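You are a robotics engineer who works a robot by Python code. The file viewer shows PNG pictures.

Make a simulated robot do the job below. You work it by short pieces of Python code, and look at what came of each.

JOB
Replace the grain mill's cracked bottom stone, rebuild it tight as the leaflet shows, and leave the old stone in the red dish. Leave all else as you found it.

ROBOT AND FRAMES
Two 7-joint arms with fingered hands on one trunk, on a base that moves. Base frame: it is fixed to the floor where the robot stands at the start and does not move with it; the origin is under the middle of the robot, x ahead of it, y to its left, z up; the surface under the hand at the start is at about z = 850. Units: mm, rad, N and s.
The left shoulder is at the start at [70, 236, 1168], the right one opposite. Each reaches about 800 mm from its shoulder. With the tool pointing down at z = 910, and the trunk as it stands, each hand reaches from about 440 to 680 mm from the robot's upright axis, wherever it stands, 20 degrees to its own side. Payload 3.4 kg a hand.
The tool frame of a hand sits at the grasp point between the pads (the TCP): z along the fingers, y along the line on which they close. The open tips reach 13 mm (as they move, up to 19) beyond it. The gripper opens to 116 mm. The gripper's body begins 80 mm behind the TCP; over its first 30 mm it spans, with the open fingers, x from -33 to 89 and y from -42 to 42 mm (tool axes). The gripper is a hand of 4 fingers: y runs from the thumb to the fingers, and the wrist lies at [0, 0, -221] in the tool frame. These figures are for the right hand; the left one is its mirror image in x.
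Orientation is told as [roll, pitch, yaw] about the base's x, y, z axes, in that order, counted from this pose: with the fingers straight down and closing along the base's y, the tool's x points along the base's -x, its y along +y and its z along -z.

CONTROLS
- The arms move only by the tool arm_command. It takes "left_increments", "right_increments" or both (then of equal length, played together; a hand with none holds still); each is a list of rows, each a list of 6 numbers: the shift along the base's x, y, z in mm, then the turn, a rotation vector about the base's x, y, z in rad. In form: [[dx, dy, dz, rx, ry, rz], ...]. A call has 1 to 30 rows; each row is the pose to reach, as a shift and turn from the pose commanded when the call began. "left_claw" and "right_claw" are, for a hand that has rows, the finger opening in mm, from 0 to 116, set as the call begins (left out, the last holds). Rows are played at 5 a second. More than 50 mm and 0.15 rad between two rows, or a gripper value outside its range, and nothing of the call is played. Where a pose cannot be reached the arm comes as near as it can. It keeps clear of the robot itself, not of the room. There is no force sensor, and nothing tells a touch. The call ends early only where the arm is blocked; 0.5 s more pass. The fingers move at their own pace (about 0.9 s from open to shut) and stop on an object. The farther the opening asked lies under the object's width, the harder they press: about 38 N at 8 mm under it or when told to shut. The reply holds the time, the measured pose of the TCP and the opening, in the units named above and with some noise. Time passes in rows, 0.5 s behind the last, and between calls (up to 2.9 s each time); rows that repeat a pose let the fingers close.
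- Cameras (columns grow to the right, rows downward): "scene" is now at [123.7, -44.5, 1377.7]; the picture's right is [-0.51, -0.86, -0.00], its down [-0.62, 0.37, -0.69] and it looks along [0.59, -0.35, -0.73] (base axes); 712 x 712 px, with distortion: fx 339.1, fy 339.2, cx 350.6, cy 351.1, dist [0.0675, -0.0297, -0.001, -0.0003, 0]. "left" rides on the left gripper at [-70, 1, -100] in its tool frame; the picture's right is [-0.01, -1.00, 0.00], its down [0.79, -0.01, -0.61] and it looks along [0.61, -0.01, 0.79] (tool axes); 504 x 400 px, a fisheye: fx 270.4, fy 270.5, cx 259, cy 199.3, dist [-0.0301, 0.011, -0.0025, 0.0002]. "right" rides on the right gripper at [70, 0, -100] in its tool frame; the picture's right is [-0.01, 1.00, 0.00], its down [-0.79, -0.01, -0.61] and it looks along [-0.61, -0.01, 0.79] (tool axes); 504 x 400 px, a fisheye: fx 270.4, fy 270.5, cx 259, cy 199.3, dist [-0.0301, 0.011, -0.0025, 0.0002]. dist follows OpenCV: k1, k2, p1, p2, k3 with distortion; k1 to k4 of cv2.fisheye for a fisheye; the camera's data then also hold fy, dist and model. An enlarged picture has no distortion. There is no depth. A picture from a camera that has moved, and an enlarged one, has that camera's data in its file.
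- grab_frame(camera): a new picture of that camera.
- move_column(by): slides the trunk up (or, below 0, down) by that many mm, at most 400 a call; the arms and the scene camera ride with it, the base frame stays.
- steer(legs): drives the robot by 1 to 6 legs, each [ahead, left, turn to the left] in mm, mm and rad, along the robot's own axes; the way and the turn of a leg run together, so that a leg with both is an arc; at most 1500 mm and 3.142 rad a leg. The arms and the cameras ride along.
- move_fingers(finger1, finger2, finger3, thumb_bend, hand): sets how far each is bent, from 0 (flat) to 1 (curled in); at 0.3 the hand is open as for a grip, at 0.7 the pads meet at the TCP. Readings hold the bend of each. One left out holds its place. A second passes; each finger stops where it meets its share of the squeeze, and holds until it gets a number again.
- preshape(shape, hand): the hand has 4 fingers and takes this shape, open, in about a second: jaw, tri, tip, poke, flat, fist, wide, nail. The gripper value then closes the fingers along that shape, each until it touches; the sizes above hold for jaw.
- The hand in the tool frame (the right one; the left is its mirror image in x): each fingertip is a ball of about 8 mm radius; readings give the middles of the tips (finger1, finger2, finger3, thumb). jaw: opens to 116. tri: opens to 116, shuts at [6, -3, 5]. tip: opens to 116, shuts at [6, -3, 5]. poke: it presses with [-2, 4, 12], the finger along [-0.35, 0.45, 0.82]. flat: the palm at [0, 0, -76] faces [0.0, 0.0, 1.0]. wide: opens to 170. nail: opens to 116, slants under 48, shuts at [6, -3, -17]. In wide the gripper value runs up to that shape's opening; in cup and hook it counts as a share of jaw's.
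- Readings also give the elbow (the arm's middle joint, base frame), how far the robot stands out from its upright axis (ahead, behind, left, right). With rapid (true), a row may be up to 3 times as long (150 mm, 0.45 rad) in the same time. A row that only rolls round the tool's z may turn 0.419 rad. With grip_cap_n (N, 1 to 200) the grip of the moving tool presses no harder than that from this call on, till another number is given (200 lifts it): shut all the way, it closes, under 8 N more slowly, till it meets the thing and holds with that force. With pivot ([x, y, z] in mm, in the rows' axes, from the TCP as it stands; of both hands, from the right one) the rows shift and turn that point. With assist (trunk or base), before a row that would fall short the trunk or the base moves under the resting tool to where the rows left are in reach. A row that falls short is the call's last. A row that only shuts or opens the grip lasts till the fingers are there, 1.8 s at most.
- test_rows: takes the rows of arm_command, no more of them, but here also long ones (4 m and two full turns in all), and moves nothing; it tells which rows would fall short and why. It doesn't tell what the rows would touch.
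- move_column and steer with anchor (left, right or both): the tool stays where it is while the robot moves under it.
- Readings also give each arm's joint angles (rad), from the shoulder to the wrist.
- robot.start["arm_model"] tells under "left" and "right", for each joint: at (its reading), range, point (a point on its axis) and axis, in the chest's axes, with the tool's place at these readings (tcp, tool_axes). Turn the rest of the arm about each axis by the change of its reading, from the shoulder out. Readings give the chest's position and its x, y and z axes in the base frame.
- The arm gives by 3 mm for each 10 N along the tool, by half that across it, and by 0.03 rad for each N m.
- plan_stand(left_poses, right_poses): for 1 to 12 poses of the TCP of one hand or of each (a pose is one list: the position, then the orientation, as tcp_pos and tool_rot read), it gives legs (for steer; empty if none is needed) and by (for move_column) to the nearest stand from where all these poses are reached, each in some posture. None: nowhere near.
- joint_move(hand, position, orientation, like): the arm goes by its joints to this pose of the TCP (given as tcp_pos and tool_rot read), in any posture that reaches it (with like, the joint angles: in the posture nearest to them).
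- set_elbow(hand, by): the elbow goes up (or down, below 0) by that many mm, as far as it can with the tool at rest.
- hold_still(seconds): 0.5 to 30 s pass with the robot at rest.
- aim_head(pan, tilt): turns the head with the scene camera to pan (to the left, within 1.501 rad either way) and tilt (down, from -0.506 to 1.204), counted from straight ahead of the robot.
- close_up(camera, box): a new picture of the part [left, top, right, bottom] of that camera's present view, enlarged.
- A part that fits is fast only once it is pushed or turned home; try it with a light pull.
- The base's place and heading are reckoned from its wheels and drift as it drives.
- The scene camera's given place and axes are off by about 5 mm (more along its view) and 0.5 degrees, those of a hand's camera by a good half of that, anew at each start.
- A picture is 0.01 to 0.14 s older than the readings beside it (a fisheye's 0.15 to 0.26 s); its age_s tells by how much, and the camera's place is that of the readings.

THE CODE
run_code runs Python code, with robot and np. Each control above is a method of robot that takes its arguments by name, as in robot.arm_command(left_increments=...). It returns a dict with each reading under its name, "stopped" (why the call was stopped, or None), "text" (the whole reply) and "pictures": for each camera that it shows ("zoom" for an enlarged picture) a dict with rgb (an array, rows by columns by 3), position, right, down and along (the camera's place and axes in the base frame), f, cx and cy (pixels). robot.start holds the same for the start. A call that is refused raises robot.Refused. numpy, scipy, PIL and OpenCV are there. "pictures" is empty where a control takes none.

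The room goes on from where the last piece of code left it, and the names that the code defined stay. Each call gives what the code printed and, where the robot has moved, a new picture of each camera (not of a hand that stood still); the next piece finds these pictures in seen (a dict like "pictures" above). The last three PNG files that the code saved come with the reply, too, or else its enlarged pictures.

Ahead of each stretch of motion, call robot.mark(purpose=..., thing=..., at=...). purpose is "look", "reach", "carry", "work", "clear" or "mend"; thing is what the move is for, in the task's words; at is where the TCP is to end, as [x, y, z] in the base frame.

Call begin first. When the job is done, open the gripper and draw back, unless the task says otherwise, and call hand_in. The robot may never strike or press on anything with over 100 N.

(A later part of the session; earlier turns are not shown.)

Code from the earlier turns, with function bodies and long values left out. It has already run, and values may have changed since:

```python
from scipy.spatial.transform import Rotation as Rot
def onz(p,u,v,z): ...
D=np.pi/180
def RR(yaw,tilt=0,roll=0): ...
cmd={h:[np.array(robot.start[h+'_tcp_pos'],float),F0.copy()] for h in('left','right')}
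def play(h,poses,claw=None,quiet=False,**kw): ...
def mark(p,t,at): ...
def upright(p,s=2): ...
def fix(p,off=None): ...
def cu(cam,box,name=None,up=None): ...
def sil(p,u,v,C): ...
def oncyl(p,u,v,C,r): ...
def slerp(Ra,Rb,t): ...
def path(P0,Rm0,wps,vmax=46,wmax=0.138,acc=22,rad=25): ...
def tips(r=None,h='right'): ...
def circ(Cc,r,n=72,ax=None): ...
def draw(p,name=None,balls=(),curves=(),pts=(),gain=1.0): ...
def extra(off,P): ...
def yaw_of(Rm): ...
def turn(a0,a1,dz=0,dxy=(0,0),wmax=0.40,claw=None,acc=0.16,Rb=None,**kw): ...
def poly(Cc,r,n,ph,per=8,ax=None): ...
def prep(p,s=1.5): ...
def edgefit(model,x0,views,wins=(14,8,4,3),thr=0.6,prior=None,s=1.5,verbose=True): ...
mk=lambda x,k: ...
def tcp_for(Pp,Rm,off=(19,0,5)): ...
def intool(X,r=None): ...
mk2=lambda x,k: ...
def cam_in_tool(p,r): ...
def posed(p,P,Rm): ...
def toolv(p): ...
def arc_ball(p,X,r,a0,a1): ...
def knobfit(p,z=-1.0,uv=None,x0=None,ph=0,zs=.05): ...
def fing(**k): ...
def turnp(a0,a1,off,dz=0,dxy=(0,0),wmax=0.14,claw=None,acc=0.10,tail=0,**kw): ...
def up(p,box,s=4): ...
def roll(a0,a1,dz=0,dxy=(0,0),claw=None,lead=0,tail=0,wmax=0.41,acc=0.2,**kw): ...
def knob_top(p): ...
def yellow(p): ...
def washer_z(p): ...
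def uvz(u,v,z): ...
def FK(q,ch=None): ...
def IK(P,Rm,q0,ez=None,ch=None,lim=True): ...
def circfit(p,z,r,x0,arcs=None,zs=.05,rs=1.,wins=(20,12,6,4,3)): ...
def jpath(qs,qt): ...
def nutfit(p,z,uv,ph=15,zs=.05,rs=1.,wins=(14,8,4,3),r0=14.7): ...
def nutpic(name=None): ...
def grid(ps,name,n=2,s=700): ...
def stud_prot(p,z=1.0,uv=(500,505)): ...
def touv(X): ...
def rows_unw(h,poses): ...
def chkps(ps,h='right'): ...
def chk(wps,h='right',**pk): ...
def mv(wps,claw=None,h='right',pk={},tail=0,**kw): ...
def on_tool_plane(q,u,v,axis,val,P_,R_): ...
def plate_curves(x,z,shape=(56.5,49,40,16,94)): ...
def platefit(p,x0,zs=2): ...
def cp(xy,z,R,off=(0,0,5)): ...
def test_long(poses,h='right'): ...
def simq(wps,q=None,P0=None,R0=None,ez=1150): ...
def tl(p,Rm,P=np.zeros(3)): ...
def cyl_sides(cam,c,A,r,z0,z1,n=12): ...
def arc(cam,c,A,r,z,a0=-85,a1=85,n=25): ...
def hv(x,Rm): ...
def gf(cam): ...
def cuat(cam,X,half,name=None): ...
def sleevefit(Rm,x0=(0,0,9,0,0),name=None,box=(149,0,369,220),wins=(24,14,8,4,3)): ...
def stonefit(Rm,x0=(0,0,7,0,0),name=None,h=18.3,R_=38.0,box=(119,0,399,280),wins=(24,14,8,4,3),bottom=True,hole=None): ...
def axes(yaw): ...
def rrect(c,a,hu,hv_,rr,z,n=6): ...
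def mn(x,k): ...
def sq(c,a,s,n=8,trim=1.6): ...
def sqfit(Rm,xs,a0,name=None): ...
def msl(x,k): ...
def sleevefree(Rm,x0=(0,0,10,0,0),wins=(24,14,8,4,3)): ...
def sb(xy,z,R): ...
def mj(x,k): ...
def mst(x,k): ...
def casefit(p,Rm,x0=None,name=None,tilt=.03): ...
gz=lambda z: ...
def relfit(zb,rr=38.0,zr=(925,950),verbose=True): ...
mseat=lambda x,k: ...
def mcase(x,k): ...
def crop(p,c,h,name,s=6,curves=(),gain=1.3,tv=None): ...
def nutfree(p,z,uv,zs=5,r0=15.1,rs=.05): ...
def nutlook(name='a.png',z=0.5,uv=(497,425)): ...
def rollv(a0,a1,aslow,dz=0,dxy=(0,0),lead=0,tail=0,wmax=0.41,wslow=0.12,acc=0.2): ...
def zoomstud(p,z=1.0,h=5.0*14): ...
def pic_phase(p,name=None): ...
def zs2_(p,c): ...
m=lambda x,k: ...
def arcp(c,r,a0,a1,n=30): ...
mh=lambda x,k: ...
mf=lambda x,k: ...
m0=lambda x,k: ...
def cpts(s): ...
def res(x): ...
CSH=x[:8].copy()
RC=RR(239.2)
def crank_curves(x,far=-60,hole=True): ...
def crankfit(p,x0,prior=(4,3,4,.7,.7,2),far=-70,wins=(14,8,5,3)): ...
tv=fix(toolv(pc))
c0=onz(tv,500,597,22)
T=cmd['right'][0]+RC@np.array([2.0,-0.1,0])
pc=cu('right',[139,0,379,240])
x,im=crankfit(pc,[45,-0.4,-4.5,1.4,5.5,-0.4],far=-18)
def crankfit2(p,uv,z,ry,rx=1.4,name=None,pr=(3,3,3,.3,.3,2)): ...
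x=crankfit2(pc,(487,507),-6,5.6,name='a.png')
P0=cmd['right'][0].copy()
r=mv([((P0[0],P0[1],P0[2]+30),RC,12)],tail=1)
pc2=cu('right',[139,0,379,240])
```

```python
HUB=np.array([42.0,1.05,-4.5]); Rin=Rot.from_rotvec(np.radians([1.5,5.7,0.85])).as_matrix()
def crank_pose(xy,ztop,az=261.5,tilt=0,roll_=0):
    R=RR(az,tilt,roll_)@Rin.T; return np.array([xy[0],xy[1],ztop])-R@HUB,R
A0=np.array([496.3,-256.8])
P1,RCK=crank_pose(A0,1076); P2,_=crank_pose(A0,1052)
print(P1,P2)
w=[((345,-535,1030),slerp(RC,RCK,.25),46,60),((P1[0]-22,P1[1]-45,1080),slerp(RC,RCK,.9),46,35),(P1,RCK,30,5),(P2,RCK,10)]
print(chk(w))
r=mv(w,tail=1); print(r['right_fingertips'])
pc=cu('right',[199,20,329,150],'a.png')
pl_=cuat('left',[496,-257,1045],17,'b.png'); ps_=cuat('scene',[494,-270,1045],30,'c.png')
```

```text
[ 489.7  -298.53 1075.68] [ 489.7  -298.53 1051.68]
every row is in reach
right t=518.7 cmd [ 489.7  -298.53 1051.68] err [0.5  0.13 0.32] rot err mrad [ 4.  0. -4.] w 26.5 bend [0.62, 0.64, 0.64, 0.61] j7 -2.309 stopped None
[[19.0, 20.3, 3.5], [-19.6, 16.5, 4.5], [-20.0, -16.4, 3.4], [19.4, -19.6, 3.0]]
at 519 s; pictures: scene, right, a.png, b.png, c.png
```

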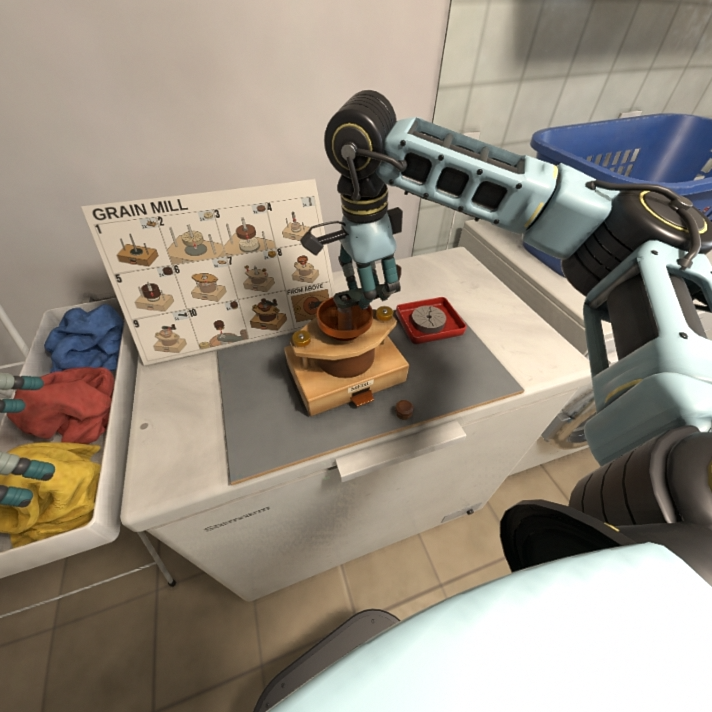

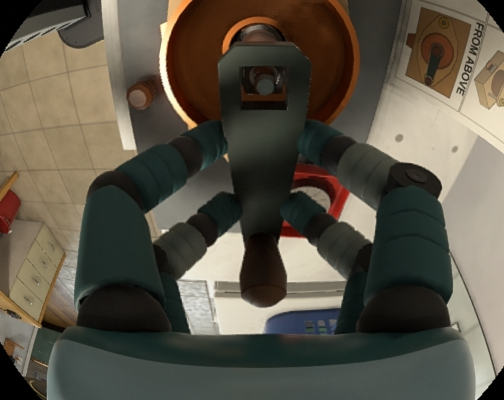

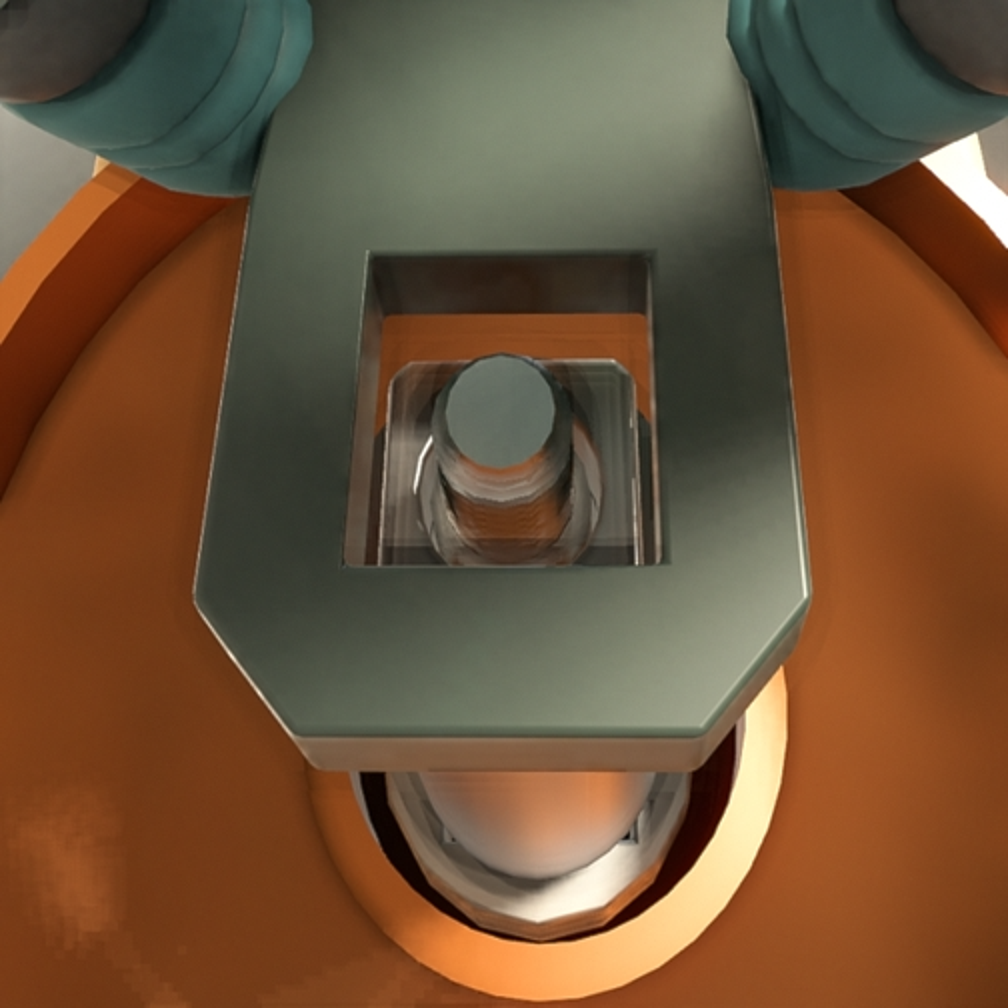

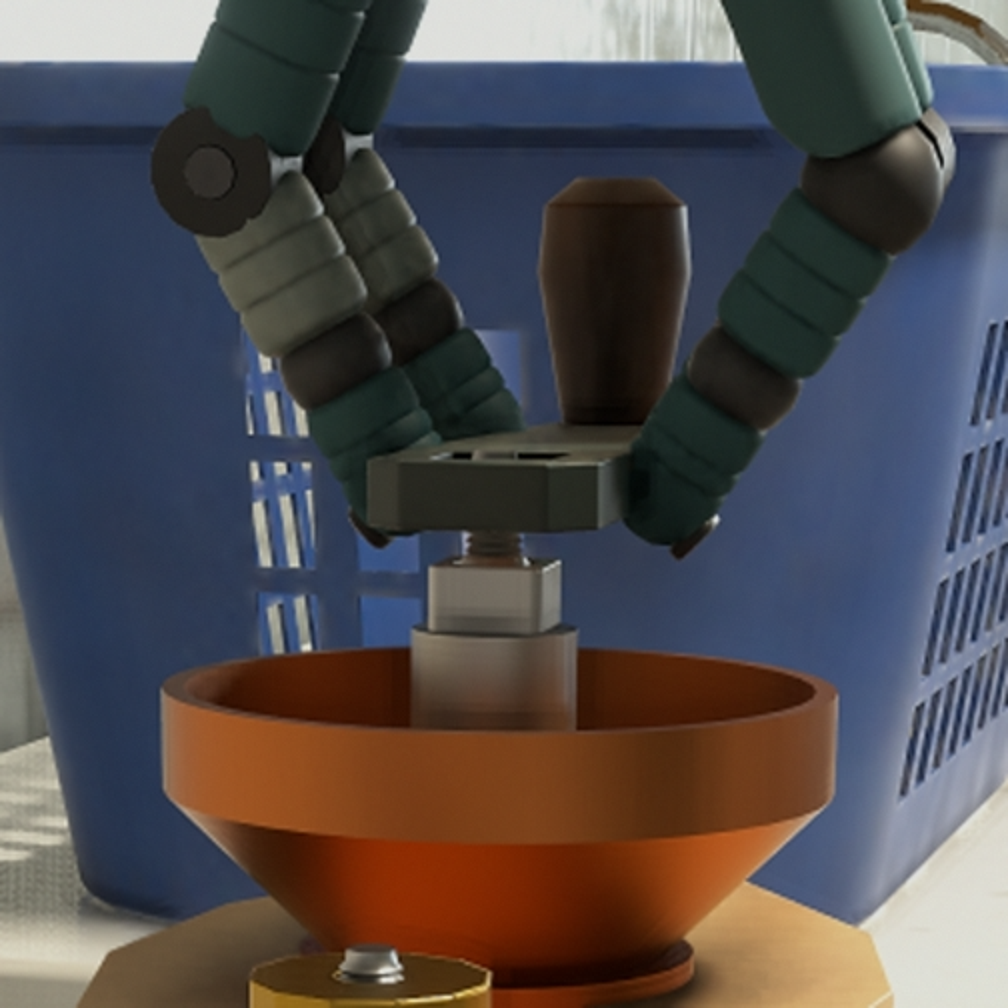

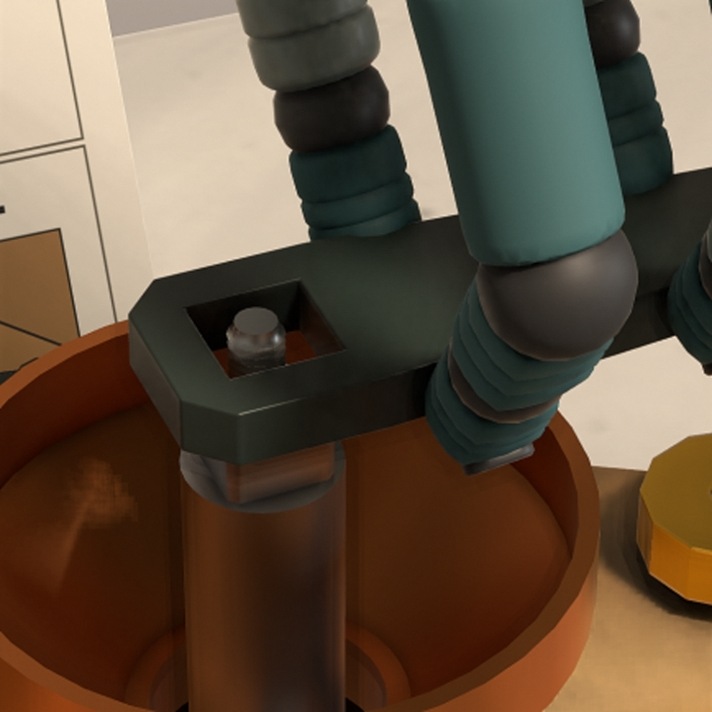

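```python
tv=tl(pc,RCK); Q=fix(tv); h0=RCK@HUB; zt=h0[2]
Rl=RR(261.5)
f=lambda u,v,z: (Rl.T@(onz(Q,u,v,z)-h0))[:2].round(2)
print('hole top',[f(u,v,zt) for u,v in [(370,251),(655,252),(342,568),(670,565)]])
print('hole bottom far',[f(u,v,zt-9.1) for u,v in [(383,314),(645,313)]])
for dz in (13.5,14.1,14.7):
    print(dz,'square far edge',[f(u,v,zt-dz) for u,v in [(412,360),(615,359)]],'left',[f(u,v,zt-dz) for u,v in [(389,385),(379,560)]],'right',[f(u,v,zt-dz) for u,v in [(634,380),(641,560)]])
print('spindle top',f(501,412,zt+0.5))
S=fix(ps_); hc=np.mean([onz(S,u,v,1053.5) for u,v in [(187,308),(301,281),(346,349),(230,379)]],0); print('scene hole',hc,'spindle',onz(S,255,321,1054))
```

```text
hole top [array([-8.41,  8.43]), array([-8.38, -8.71]), array([8.93, 8.46]), array([ 8.7 , -8.84])]
hole bottom far [array([-8.29,  8.47]), array([-8.4 , -8.38])]
13.5 square far edge [array([-7.03,  6.86]), array([-7.14, -6.5 ])] left [array([-5.42,  8.25]), array([4.97, 8.08])] right [array([-5.79, -7.7 ]), array([ 4.89, -7.81])]
14.1 square far edge [array([-7.26,  6.92]), array([-7.36, -6.51])] left [array([-5.63,  8.32]), array([4.81, 8.14])] right [array([-6.01, -7.72]), array([ 4.73, -7.83])]
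14.7 square far edge [array([-7.48,  6.98]), array([-7.59, -6.52])] left [array([-5.85,  8.39]), array([4.65, 8.21])] right [array([-6.23, -7.74]), array([ 4.57, -7.85])]
spindle top [1.11 0.26]
scene hole [ 495.73 -256.95 1053.5 ] spindle [ 497.38 -256.22 1054.  ]
at 519 s; pictures: none, as the robot has not moved
```

```python
A1=A0+[0.47,0.65]
Pa,RCK2=crank_pose(A1,1049.5,261.8); Pb,_=crank_pose(A1,1043,261.8)
r=mv([(Pa,RCK2,3,0.5),(Pb,RCK2,3)],tail=1); print(r['right_fingertips'])
pc=cu('right',[199,20,329,150],'a.png')
pl_=cuat('left',[496,-257,1045],17,'b.png')
```

```text
right t=519.8 cmd [ 490.39 -297.92 1042.68] err [-0.39 -0.28  2.92] rot err mrad [ 7. -1. -3.] w 27.1 bend [0.62, 0.64, 0.64, 0.6] j7 -2.318 stopped None
[[19.3, 19.3, 3.3], [-19.6, 16.5, 4.5], [-20.0, -16.4, 3.4], [19.4, -19.6, 3.0]]
at 520 s; pictures: scene, right, a.png, b.png
```

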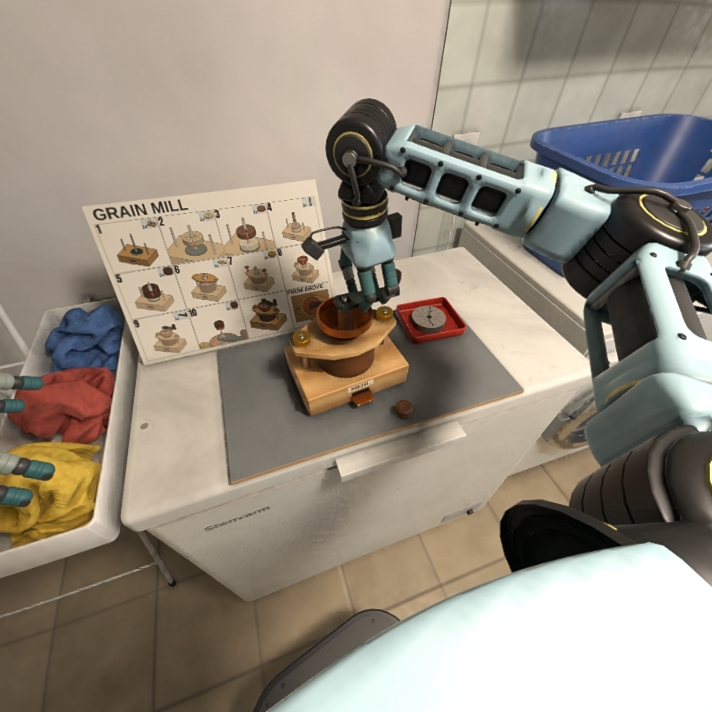

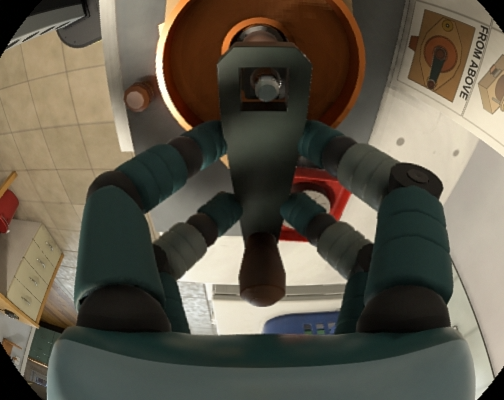

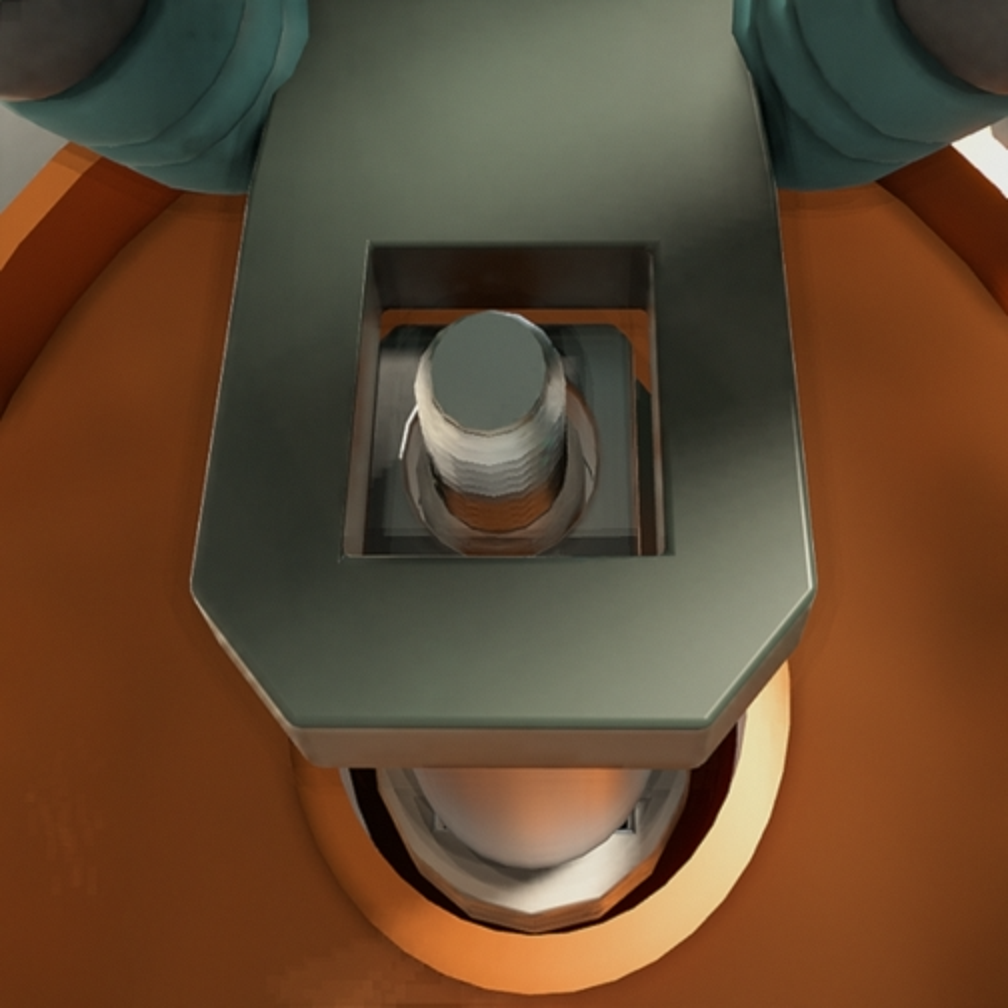

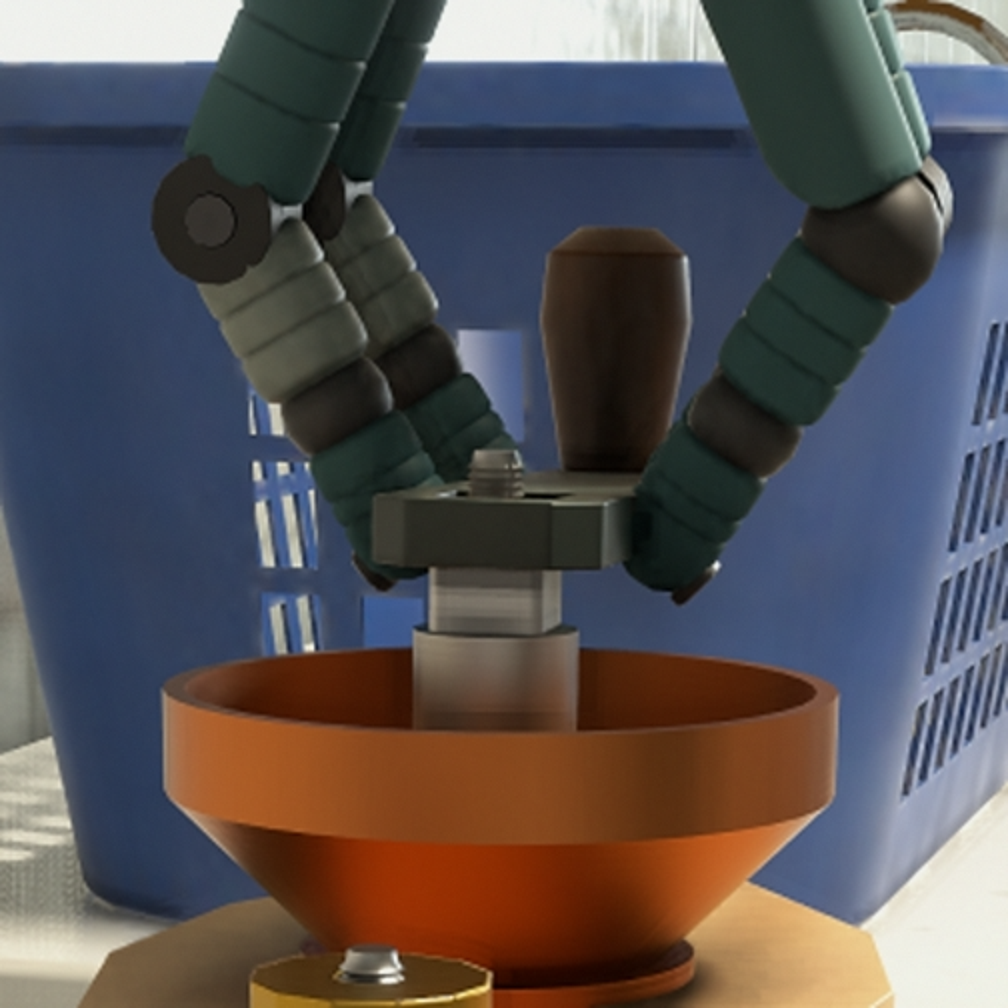

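```python
mark('mend','crank',Pb)
Pc=cmd['right'][0]+[0,0,1.4]; Pd_=Pc+[1.2,0.8,0]
ps=[(Pc,RCK2)]+[(Pc+(Pd_-Pc)*f,RCK2) for f in (.33,.66,1,1)]
r=play('right',ps); print(r['right_fingertips'])
pc=cu('right',[199,20,329,150],'a.png')
pl_=cuat('left',[496,-257,1045],17,'b.png')
```

```text
right t=520.9 cmd [ 491.59 -297.12 1044.08] err [-0.79 -0.78  1.82] rot err mrad [ 9. -2. -3.] w 27.0 bend [0.62, 0.64, 0.64, 0.6] j7 -2.316 stopped None
[[19.3, 19.3, 3.3], [-18.7, 16.4, 3.1], [-20.0, -16.4, 3.4], [19.4, -19.6, 3.0]]
at 521 s; pictures: scene, a.png, b.png
```

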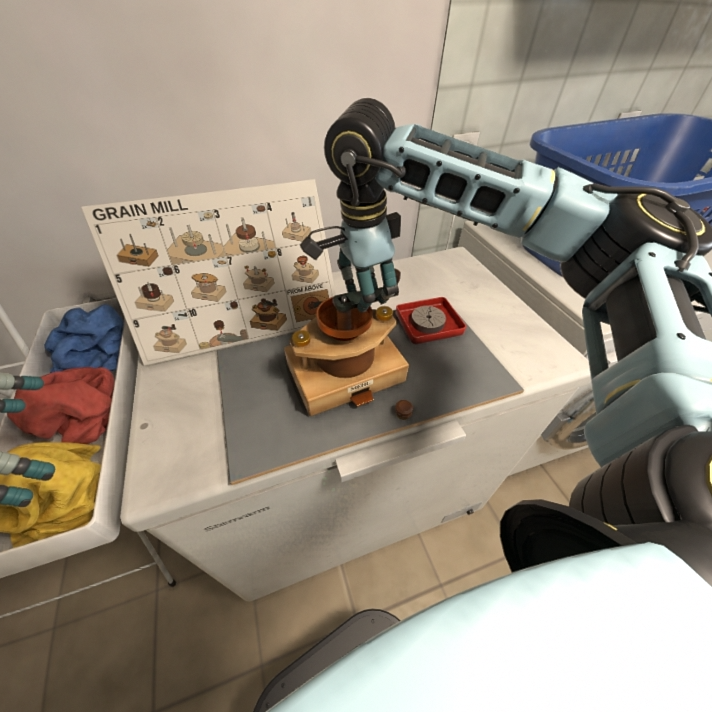

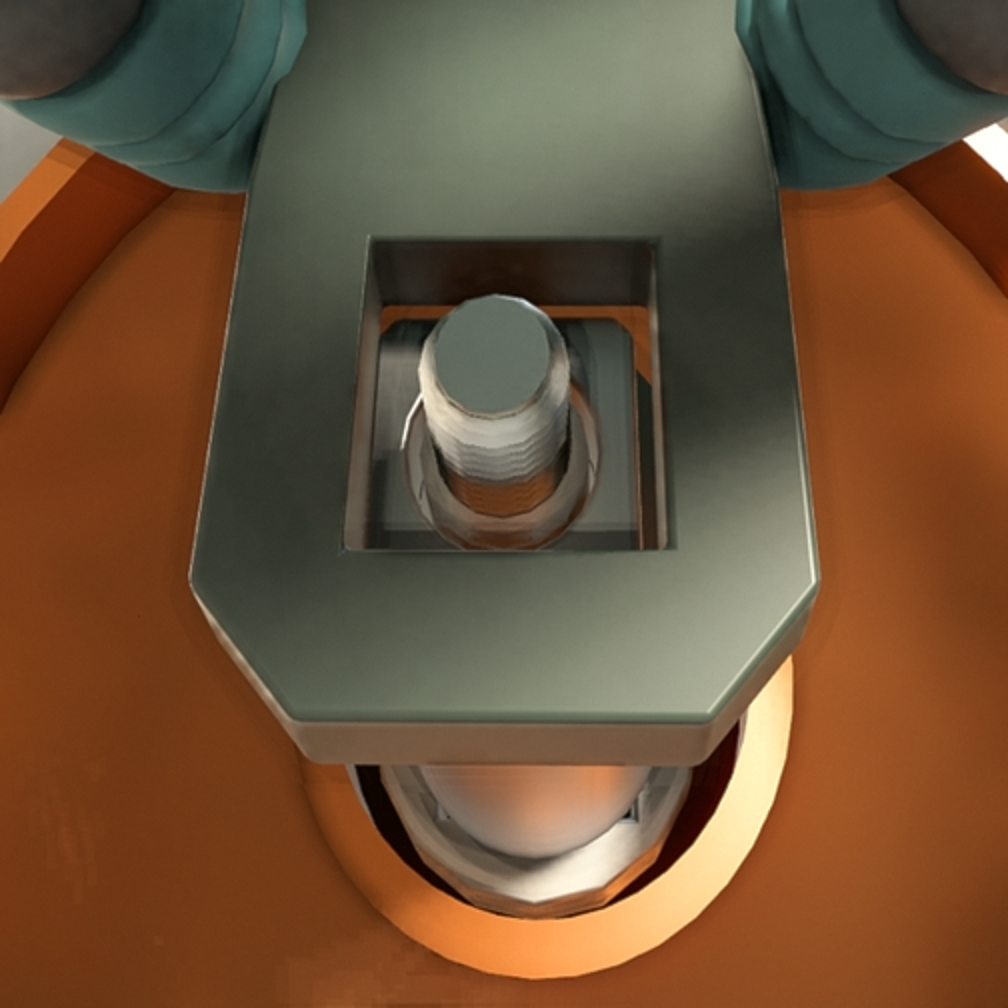

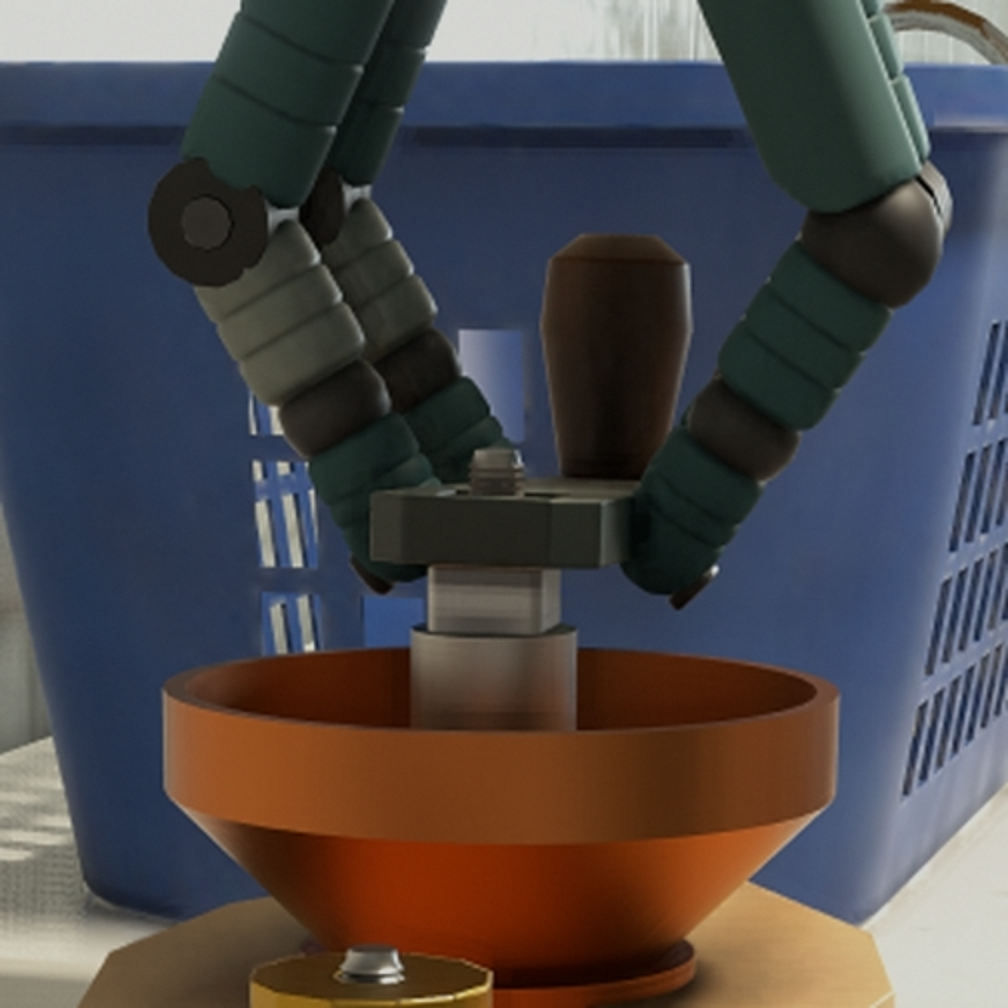

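```python
HUB=np.array([42.0,1.05,-5.8]); Rin=Rot.from_rotvec(np.radians([1.5,7.5,0.85])).as_matrix()
A2=A1+[1.2,0.8]
Pa,RCK3=crank_pose(A2,1050.3,261.8); print(Pa,cmd['right'][0])
r=play('right',[(cmd['right'][0]+[0,0,3],RCK2),(Pa,RCK3),(Pa,RCK3),(Pa,RCK3)]); print(r['right_fingertips'])
pc=cu('right',[199,20,329,150],'a.png')
pl_=cuat('left',[496,-257,1045],17,'b.png')
```

```text
[ 491.58 -297.28 1050.01] [ 491.59 -297.12 1044.08]
right t=521.9 cmd [ 491.58 -297.28 1050.01] err [-1.28 -0.12 -0.21] rot err mrad [-1. -2. -1.] w 27.0 bend [0.62, 0.64, 0.64, 0.6] j7 -2.306 stopped None
[[19.3, 19.3, 3.3], [-18.7, 16.4, 3.1], [-20.0, -16.4, 3.4], [19.4, -19.6, 3.0]]
at 522 s; pictures: scene, right, a.png, b.png
```

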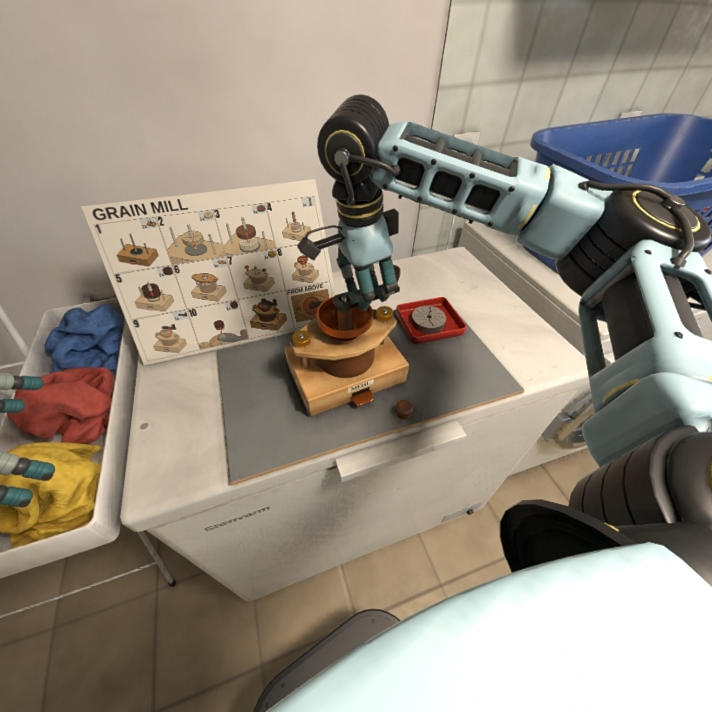

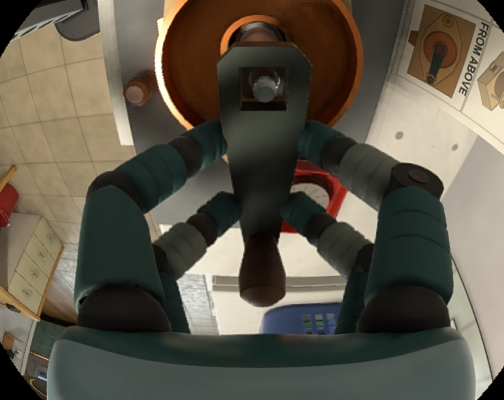

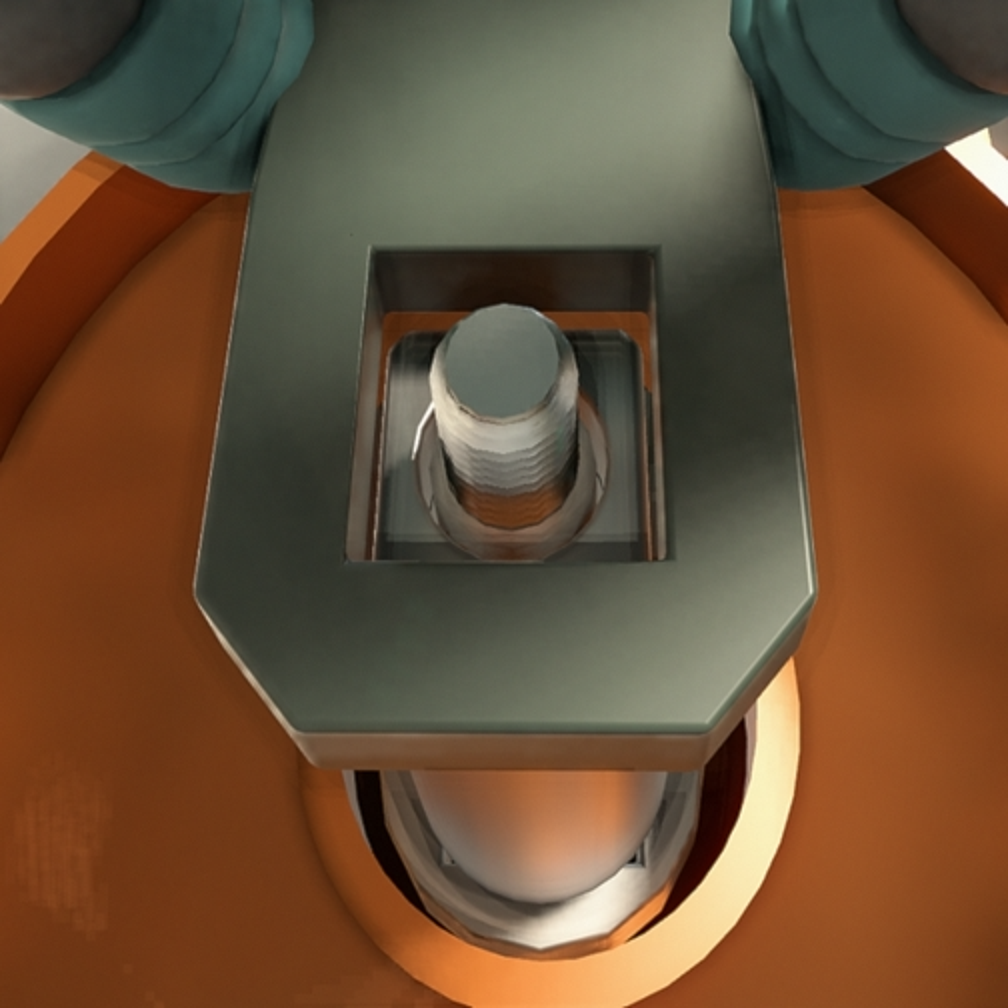

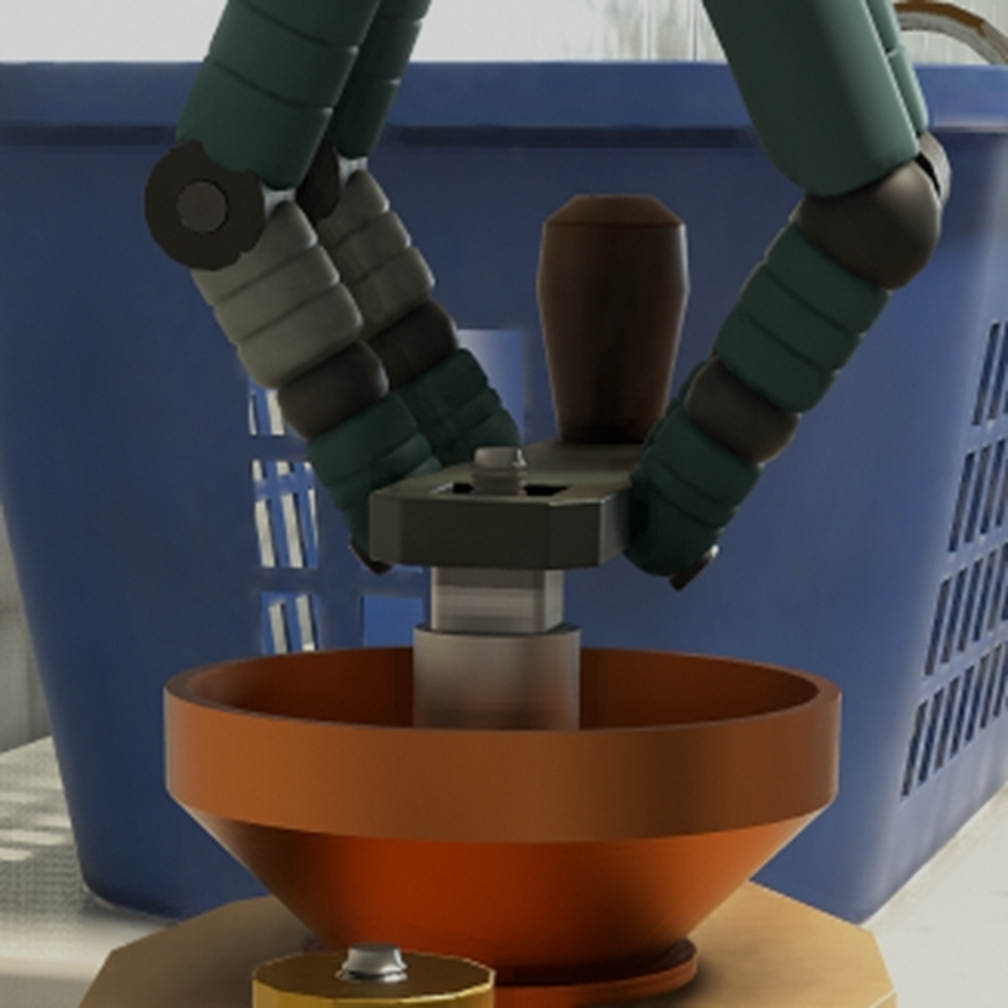

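```python
P0=cmd['right'][0].copy(); Pa=P0+[-0.05,0.4,0]
r=play('right',[(Pa+[0,0,-d],RCK3) for d in (0,0.8,1.7,2.6,3.4,3.4)]); print(r['right_fingertips'])
pc=cu('right',[199,20,329,150],'a.png')
pl_=cuat('left',[496,-257,1045],17,'b.png')
```

```text
right t=523.2 cmd [ 491.53 -296.88 1046.61] err [-0.33 -0.22 -0.11] rot err mrad [ 1. -3. -3.] w 27.0 bend [0.62, 0.64, 0.64, 0.6] j7 -2.306 stopped None
[[19.3, 19.3, 3.3], [-18.7, 16.4, 3.1], [-20.0, -16.4, 3.4], [19.4, -19.6, 3.0]]
at 523 s; pictures: scene, a.png, b.png
```

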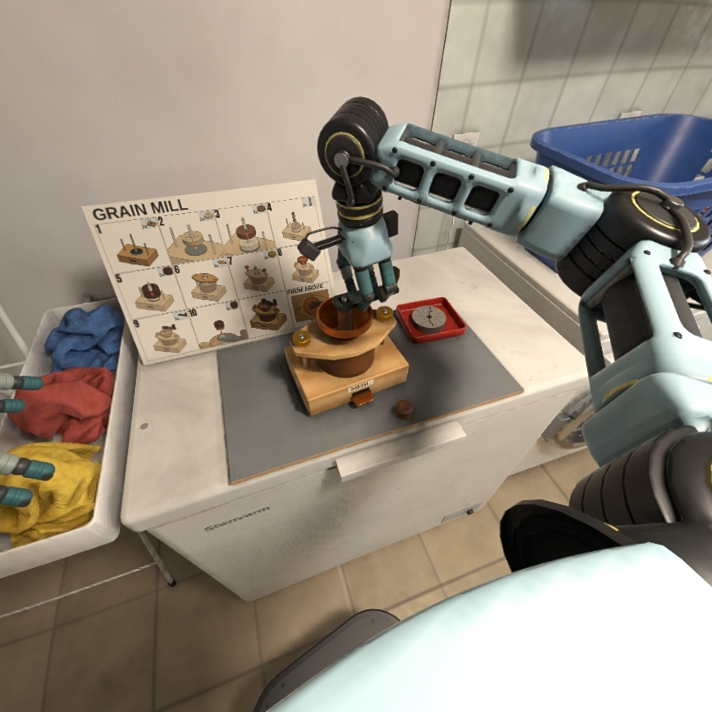

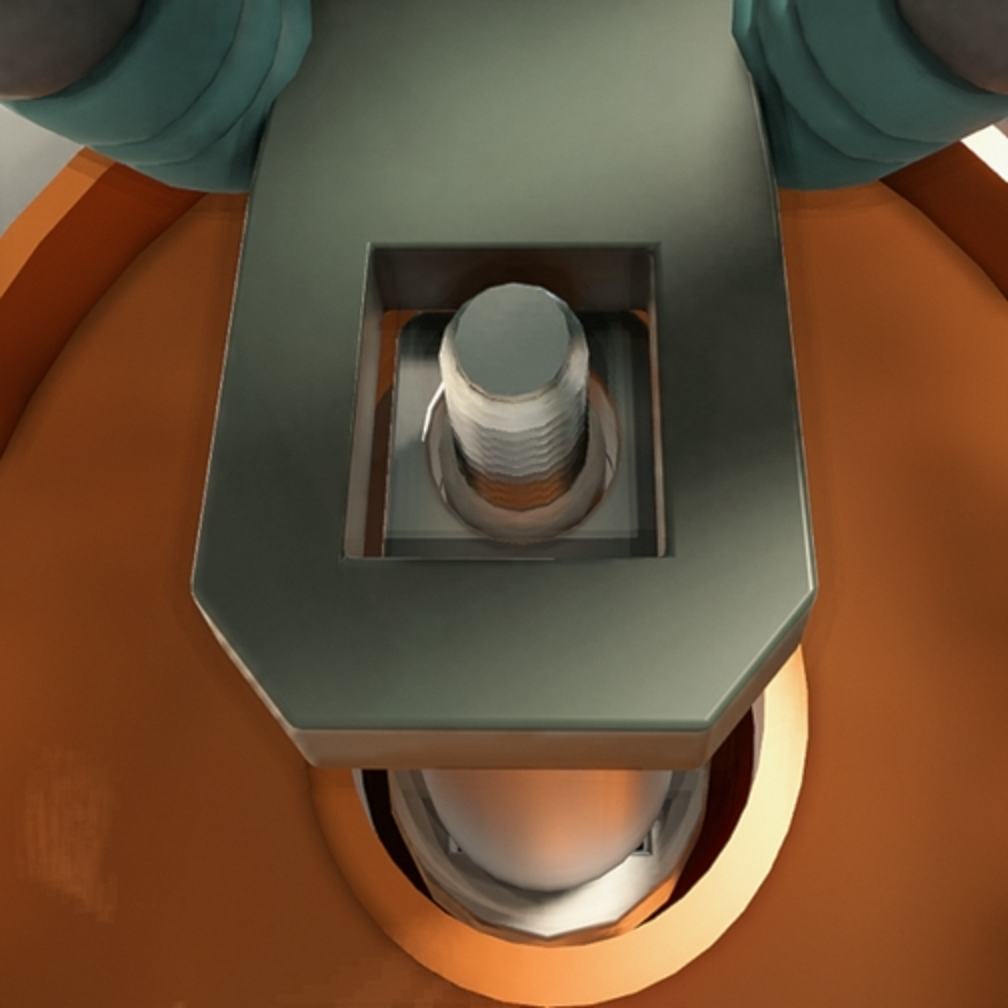

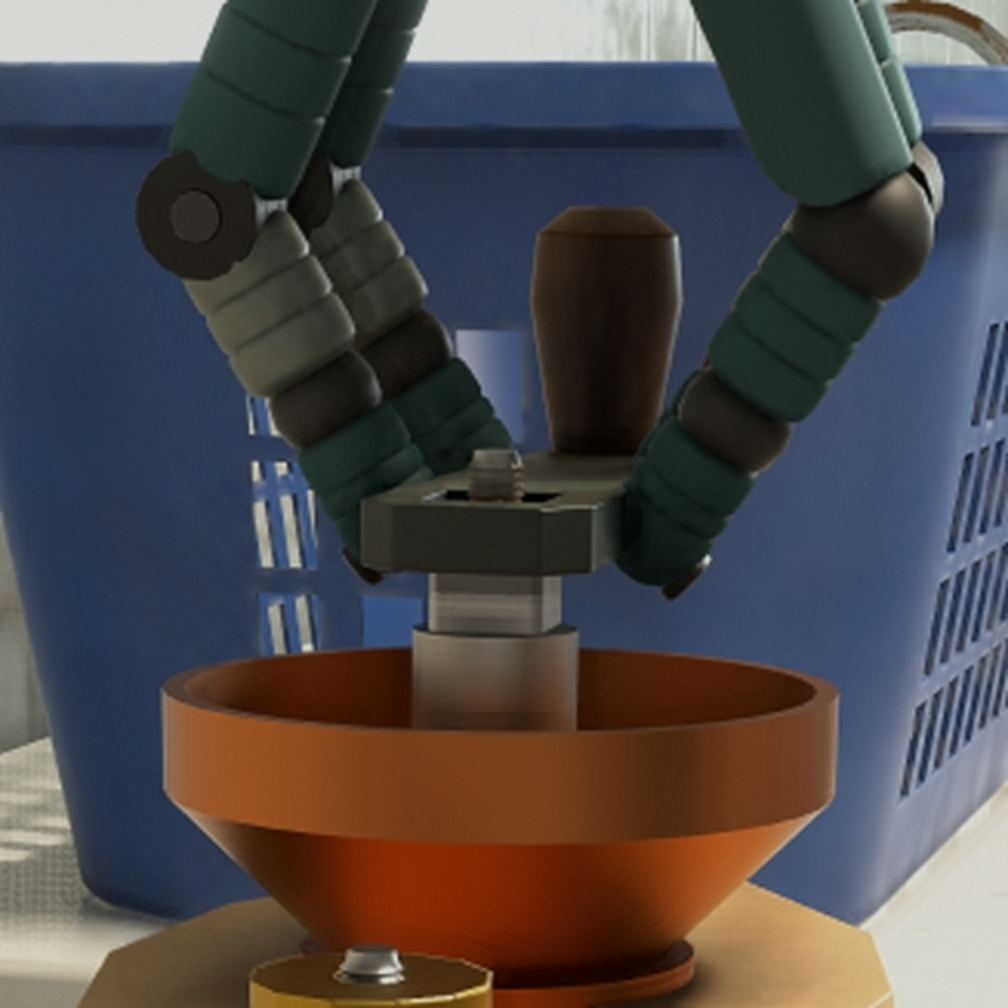

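```python
P0=cmd['right'][0].copy(); Pa=np.array([P0[0]-0.72,P0[1]-0.18,1050.2])
r=play('right',[(Pa,RCK3)]*2+[(Pa+[0,0,-d],RCK3) for d in (0.8,1.7,2.6,3.5,4.4,5.3,5.3)]); print(r['right_fingertips'])
pc=cu('right',[199,20,329,150],'a.png')
pl_=cuat('left',[496,-257,1045],17,'b.png')
```

```text
right t=525.1 cmd [ 490.81 -297.06 1044.9 ] err [1.79 0.76 1.1 ] rot err mrad [ 5. -5. -3.] w 27.1 bend [0.62, 0.65, 0.64, 0.6] j7 -2.304 stopped None
[[19.3, 19.3, 3.3], [-18.7, 16.4, 3.1], [-20.0, -16.4, 3.4], [19.4, -19.6, 3.0]]
at 525 s; pictures: scene, a.png, b.png
```

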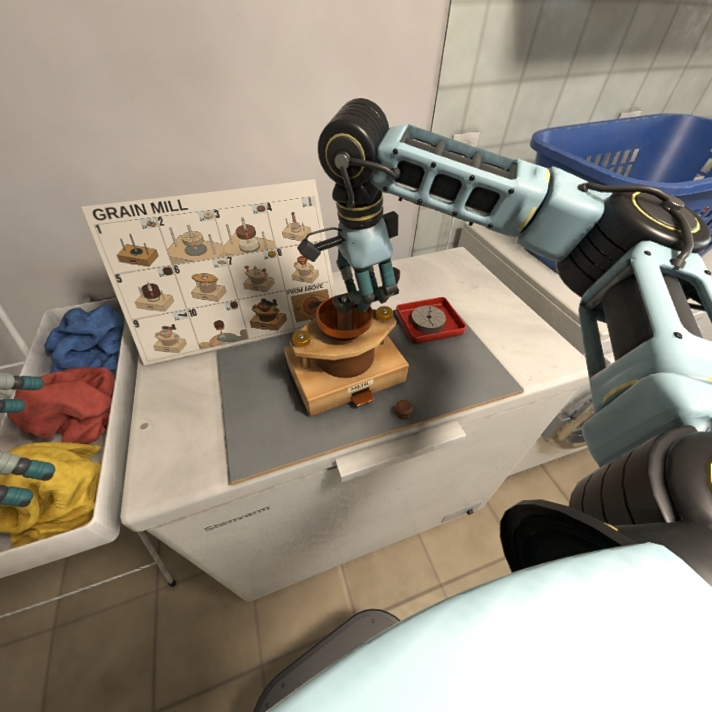

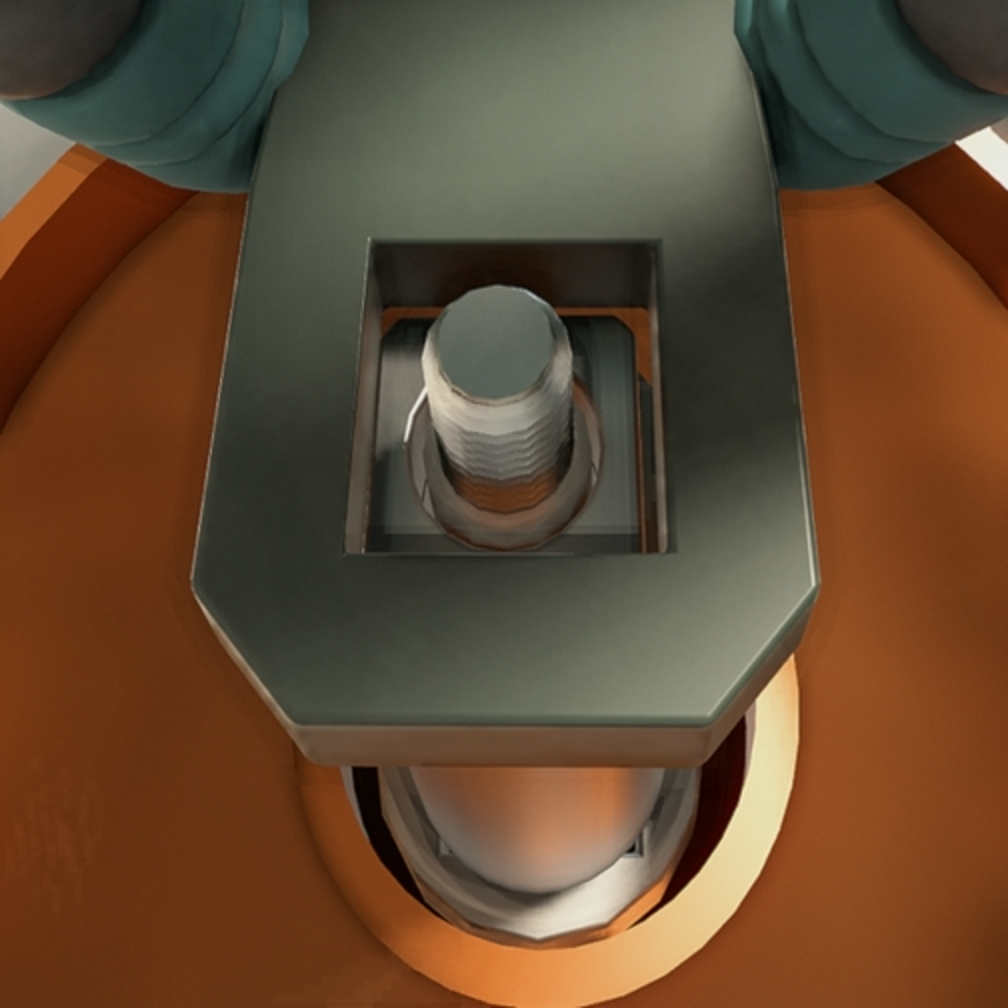

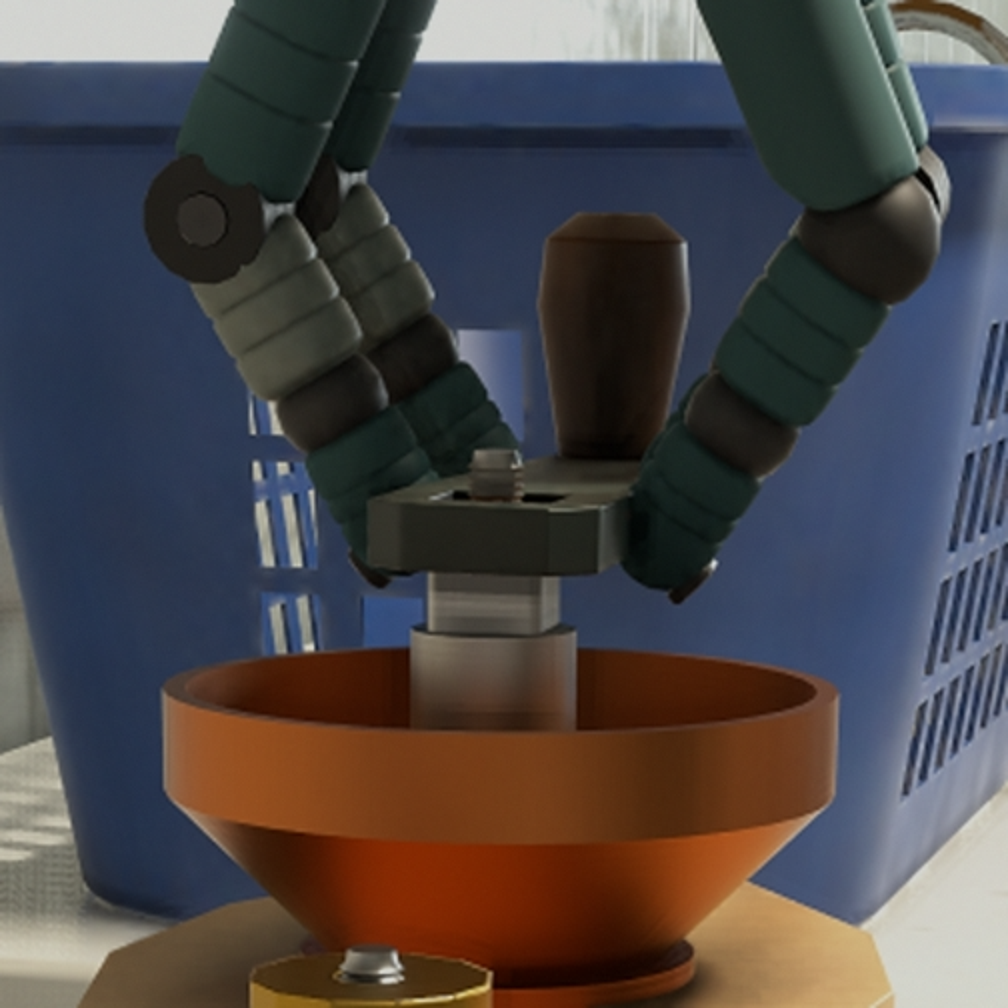

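```python
P0=cmd['right'][0].copy(); Rl=RR(261.8); hubb=P0+RCK3@np.array([42,1.05,4.3])   # hole's lower middle
def about(Rn,shift): return (hubb+shift-Rn@np.array([42,1.05,4.3]),Rn)
Rr=lambda a: Rot.from_rotvec(Rl[:,0]*a*D).as_matrix()@RCK3
print((Rr(-4)@RCK3.T@(-Rl[:,1]))[2],'<0 means right side lower')
yl=Rl[:,1]; Z=np.array([0,0,1.])
ps=[about(Rr(-2),-0.3*Z),about(Rr(-4),-0.6*Z)]+[about(Rr(-4),-0.6*Z-0.25*i*Z+yl*0.55*i) for i in (1,2,3,4)]; ps+=[ps[-1]]
r=play('right',ps); print(r['right_fingertips'])
pc=cu('right',[199,20,329,150],'a.png')
pl_=cuat('left',[496,-257,1045],17,'b.png')
```

```text
-0.06975647374412529 <0 means right side lower
right t=526.8 cmd [ 492.32 -297.27 1043.23] err [-0.12 -0.83  2.37] rot err mrad [ 6. -0. -3.] w 27.8 bend [0.63, 0.65, 0.64, 0.6] j7 -2.276 stopped None
[[18.2, 20.0, 2.5], [-19.2, 15.9, 3.1], [-19.3, -16.4, 3.6], [18.7, -20.6, 3.0]]
at 527 s; pictures: scene, right, a.png, b.png
```

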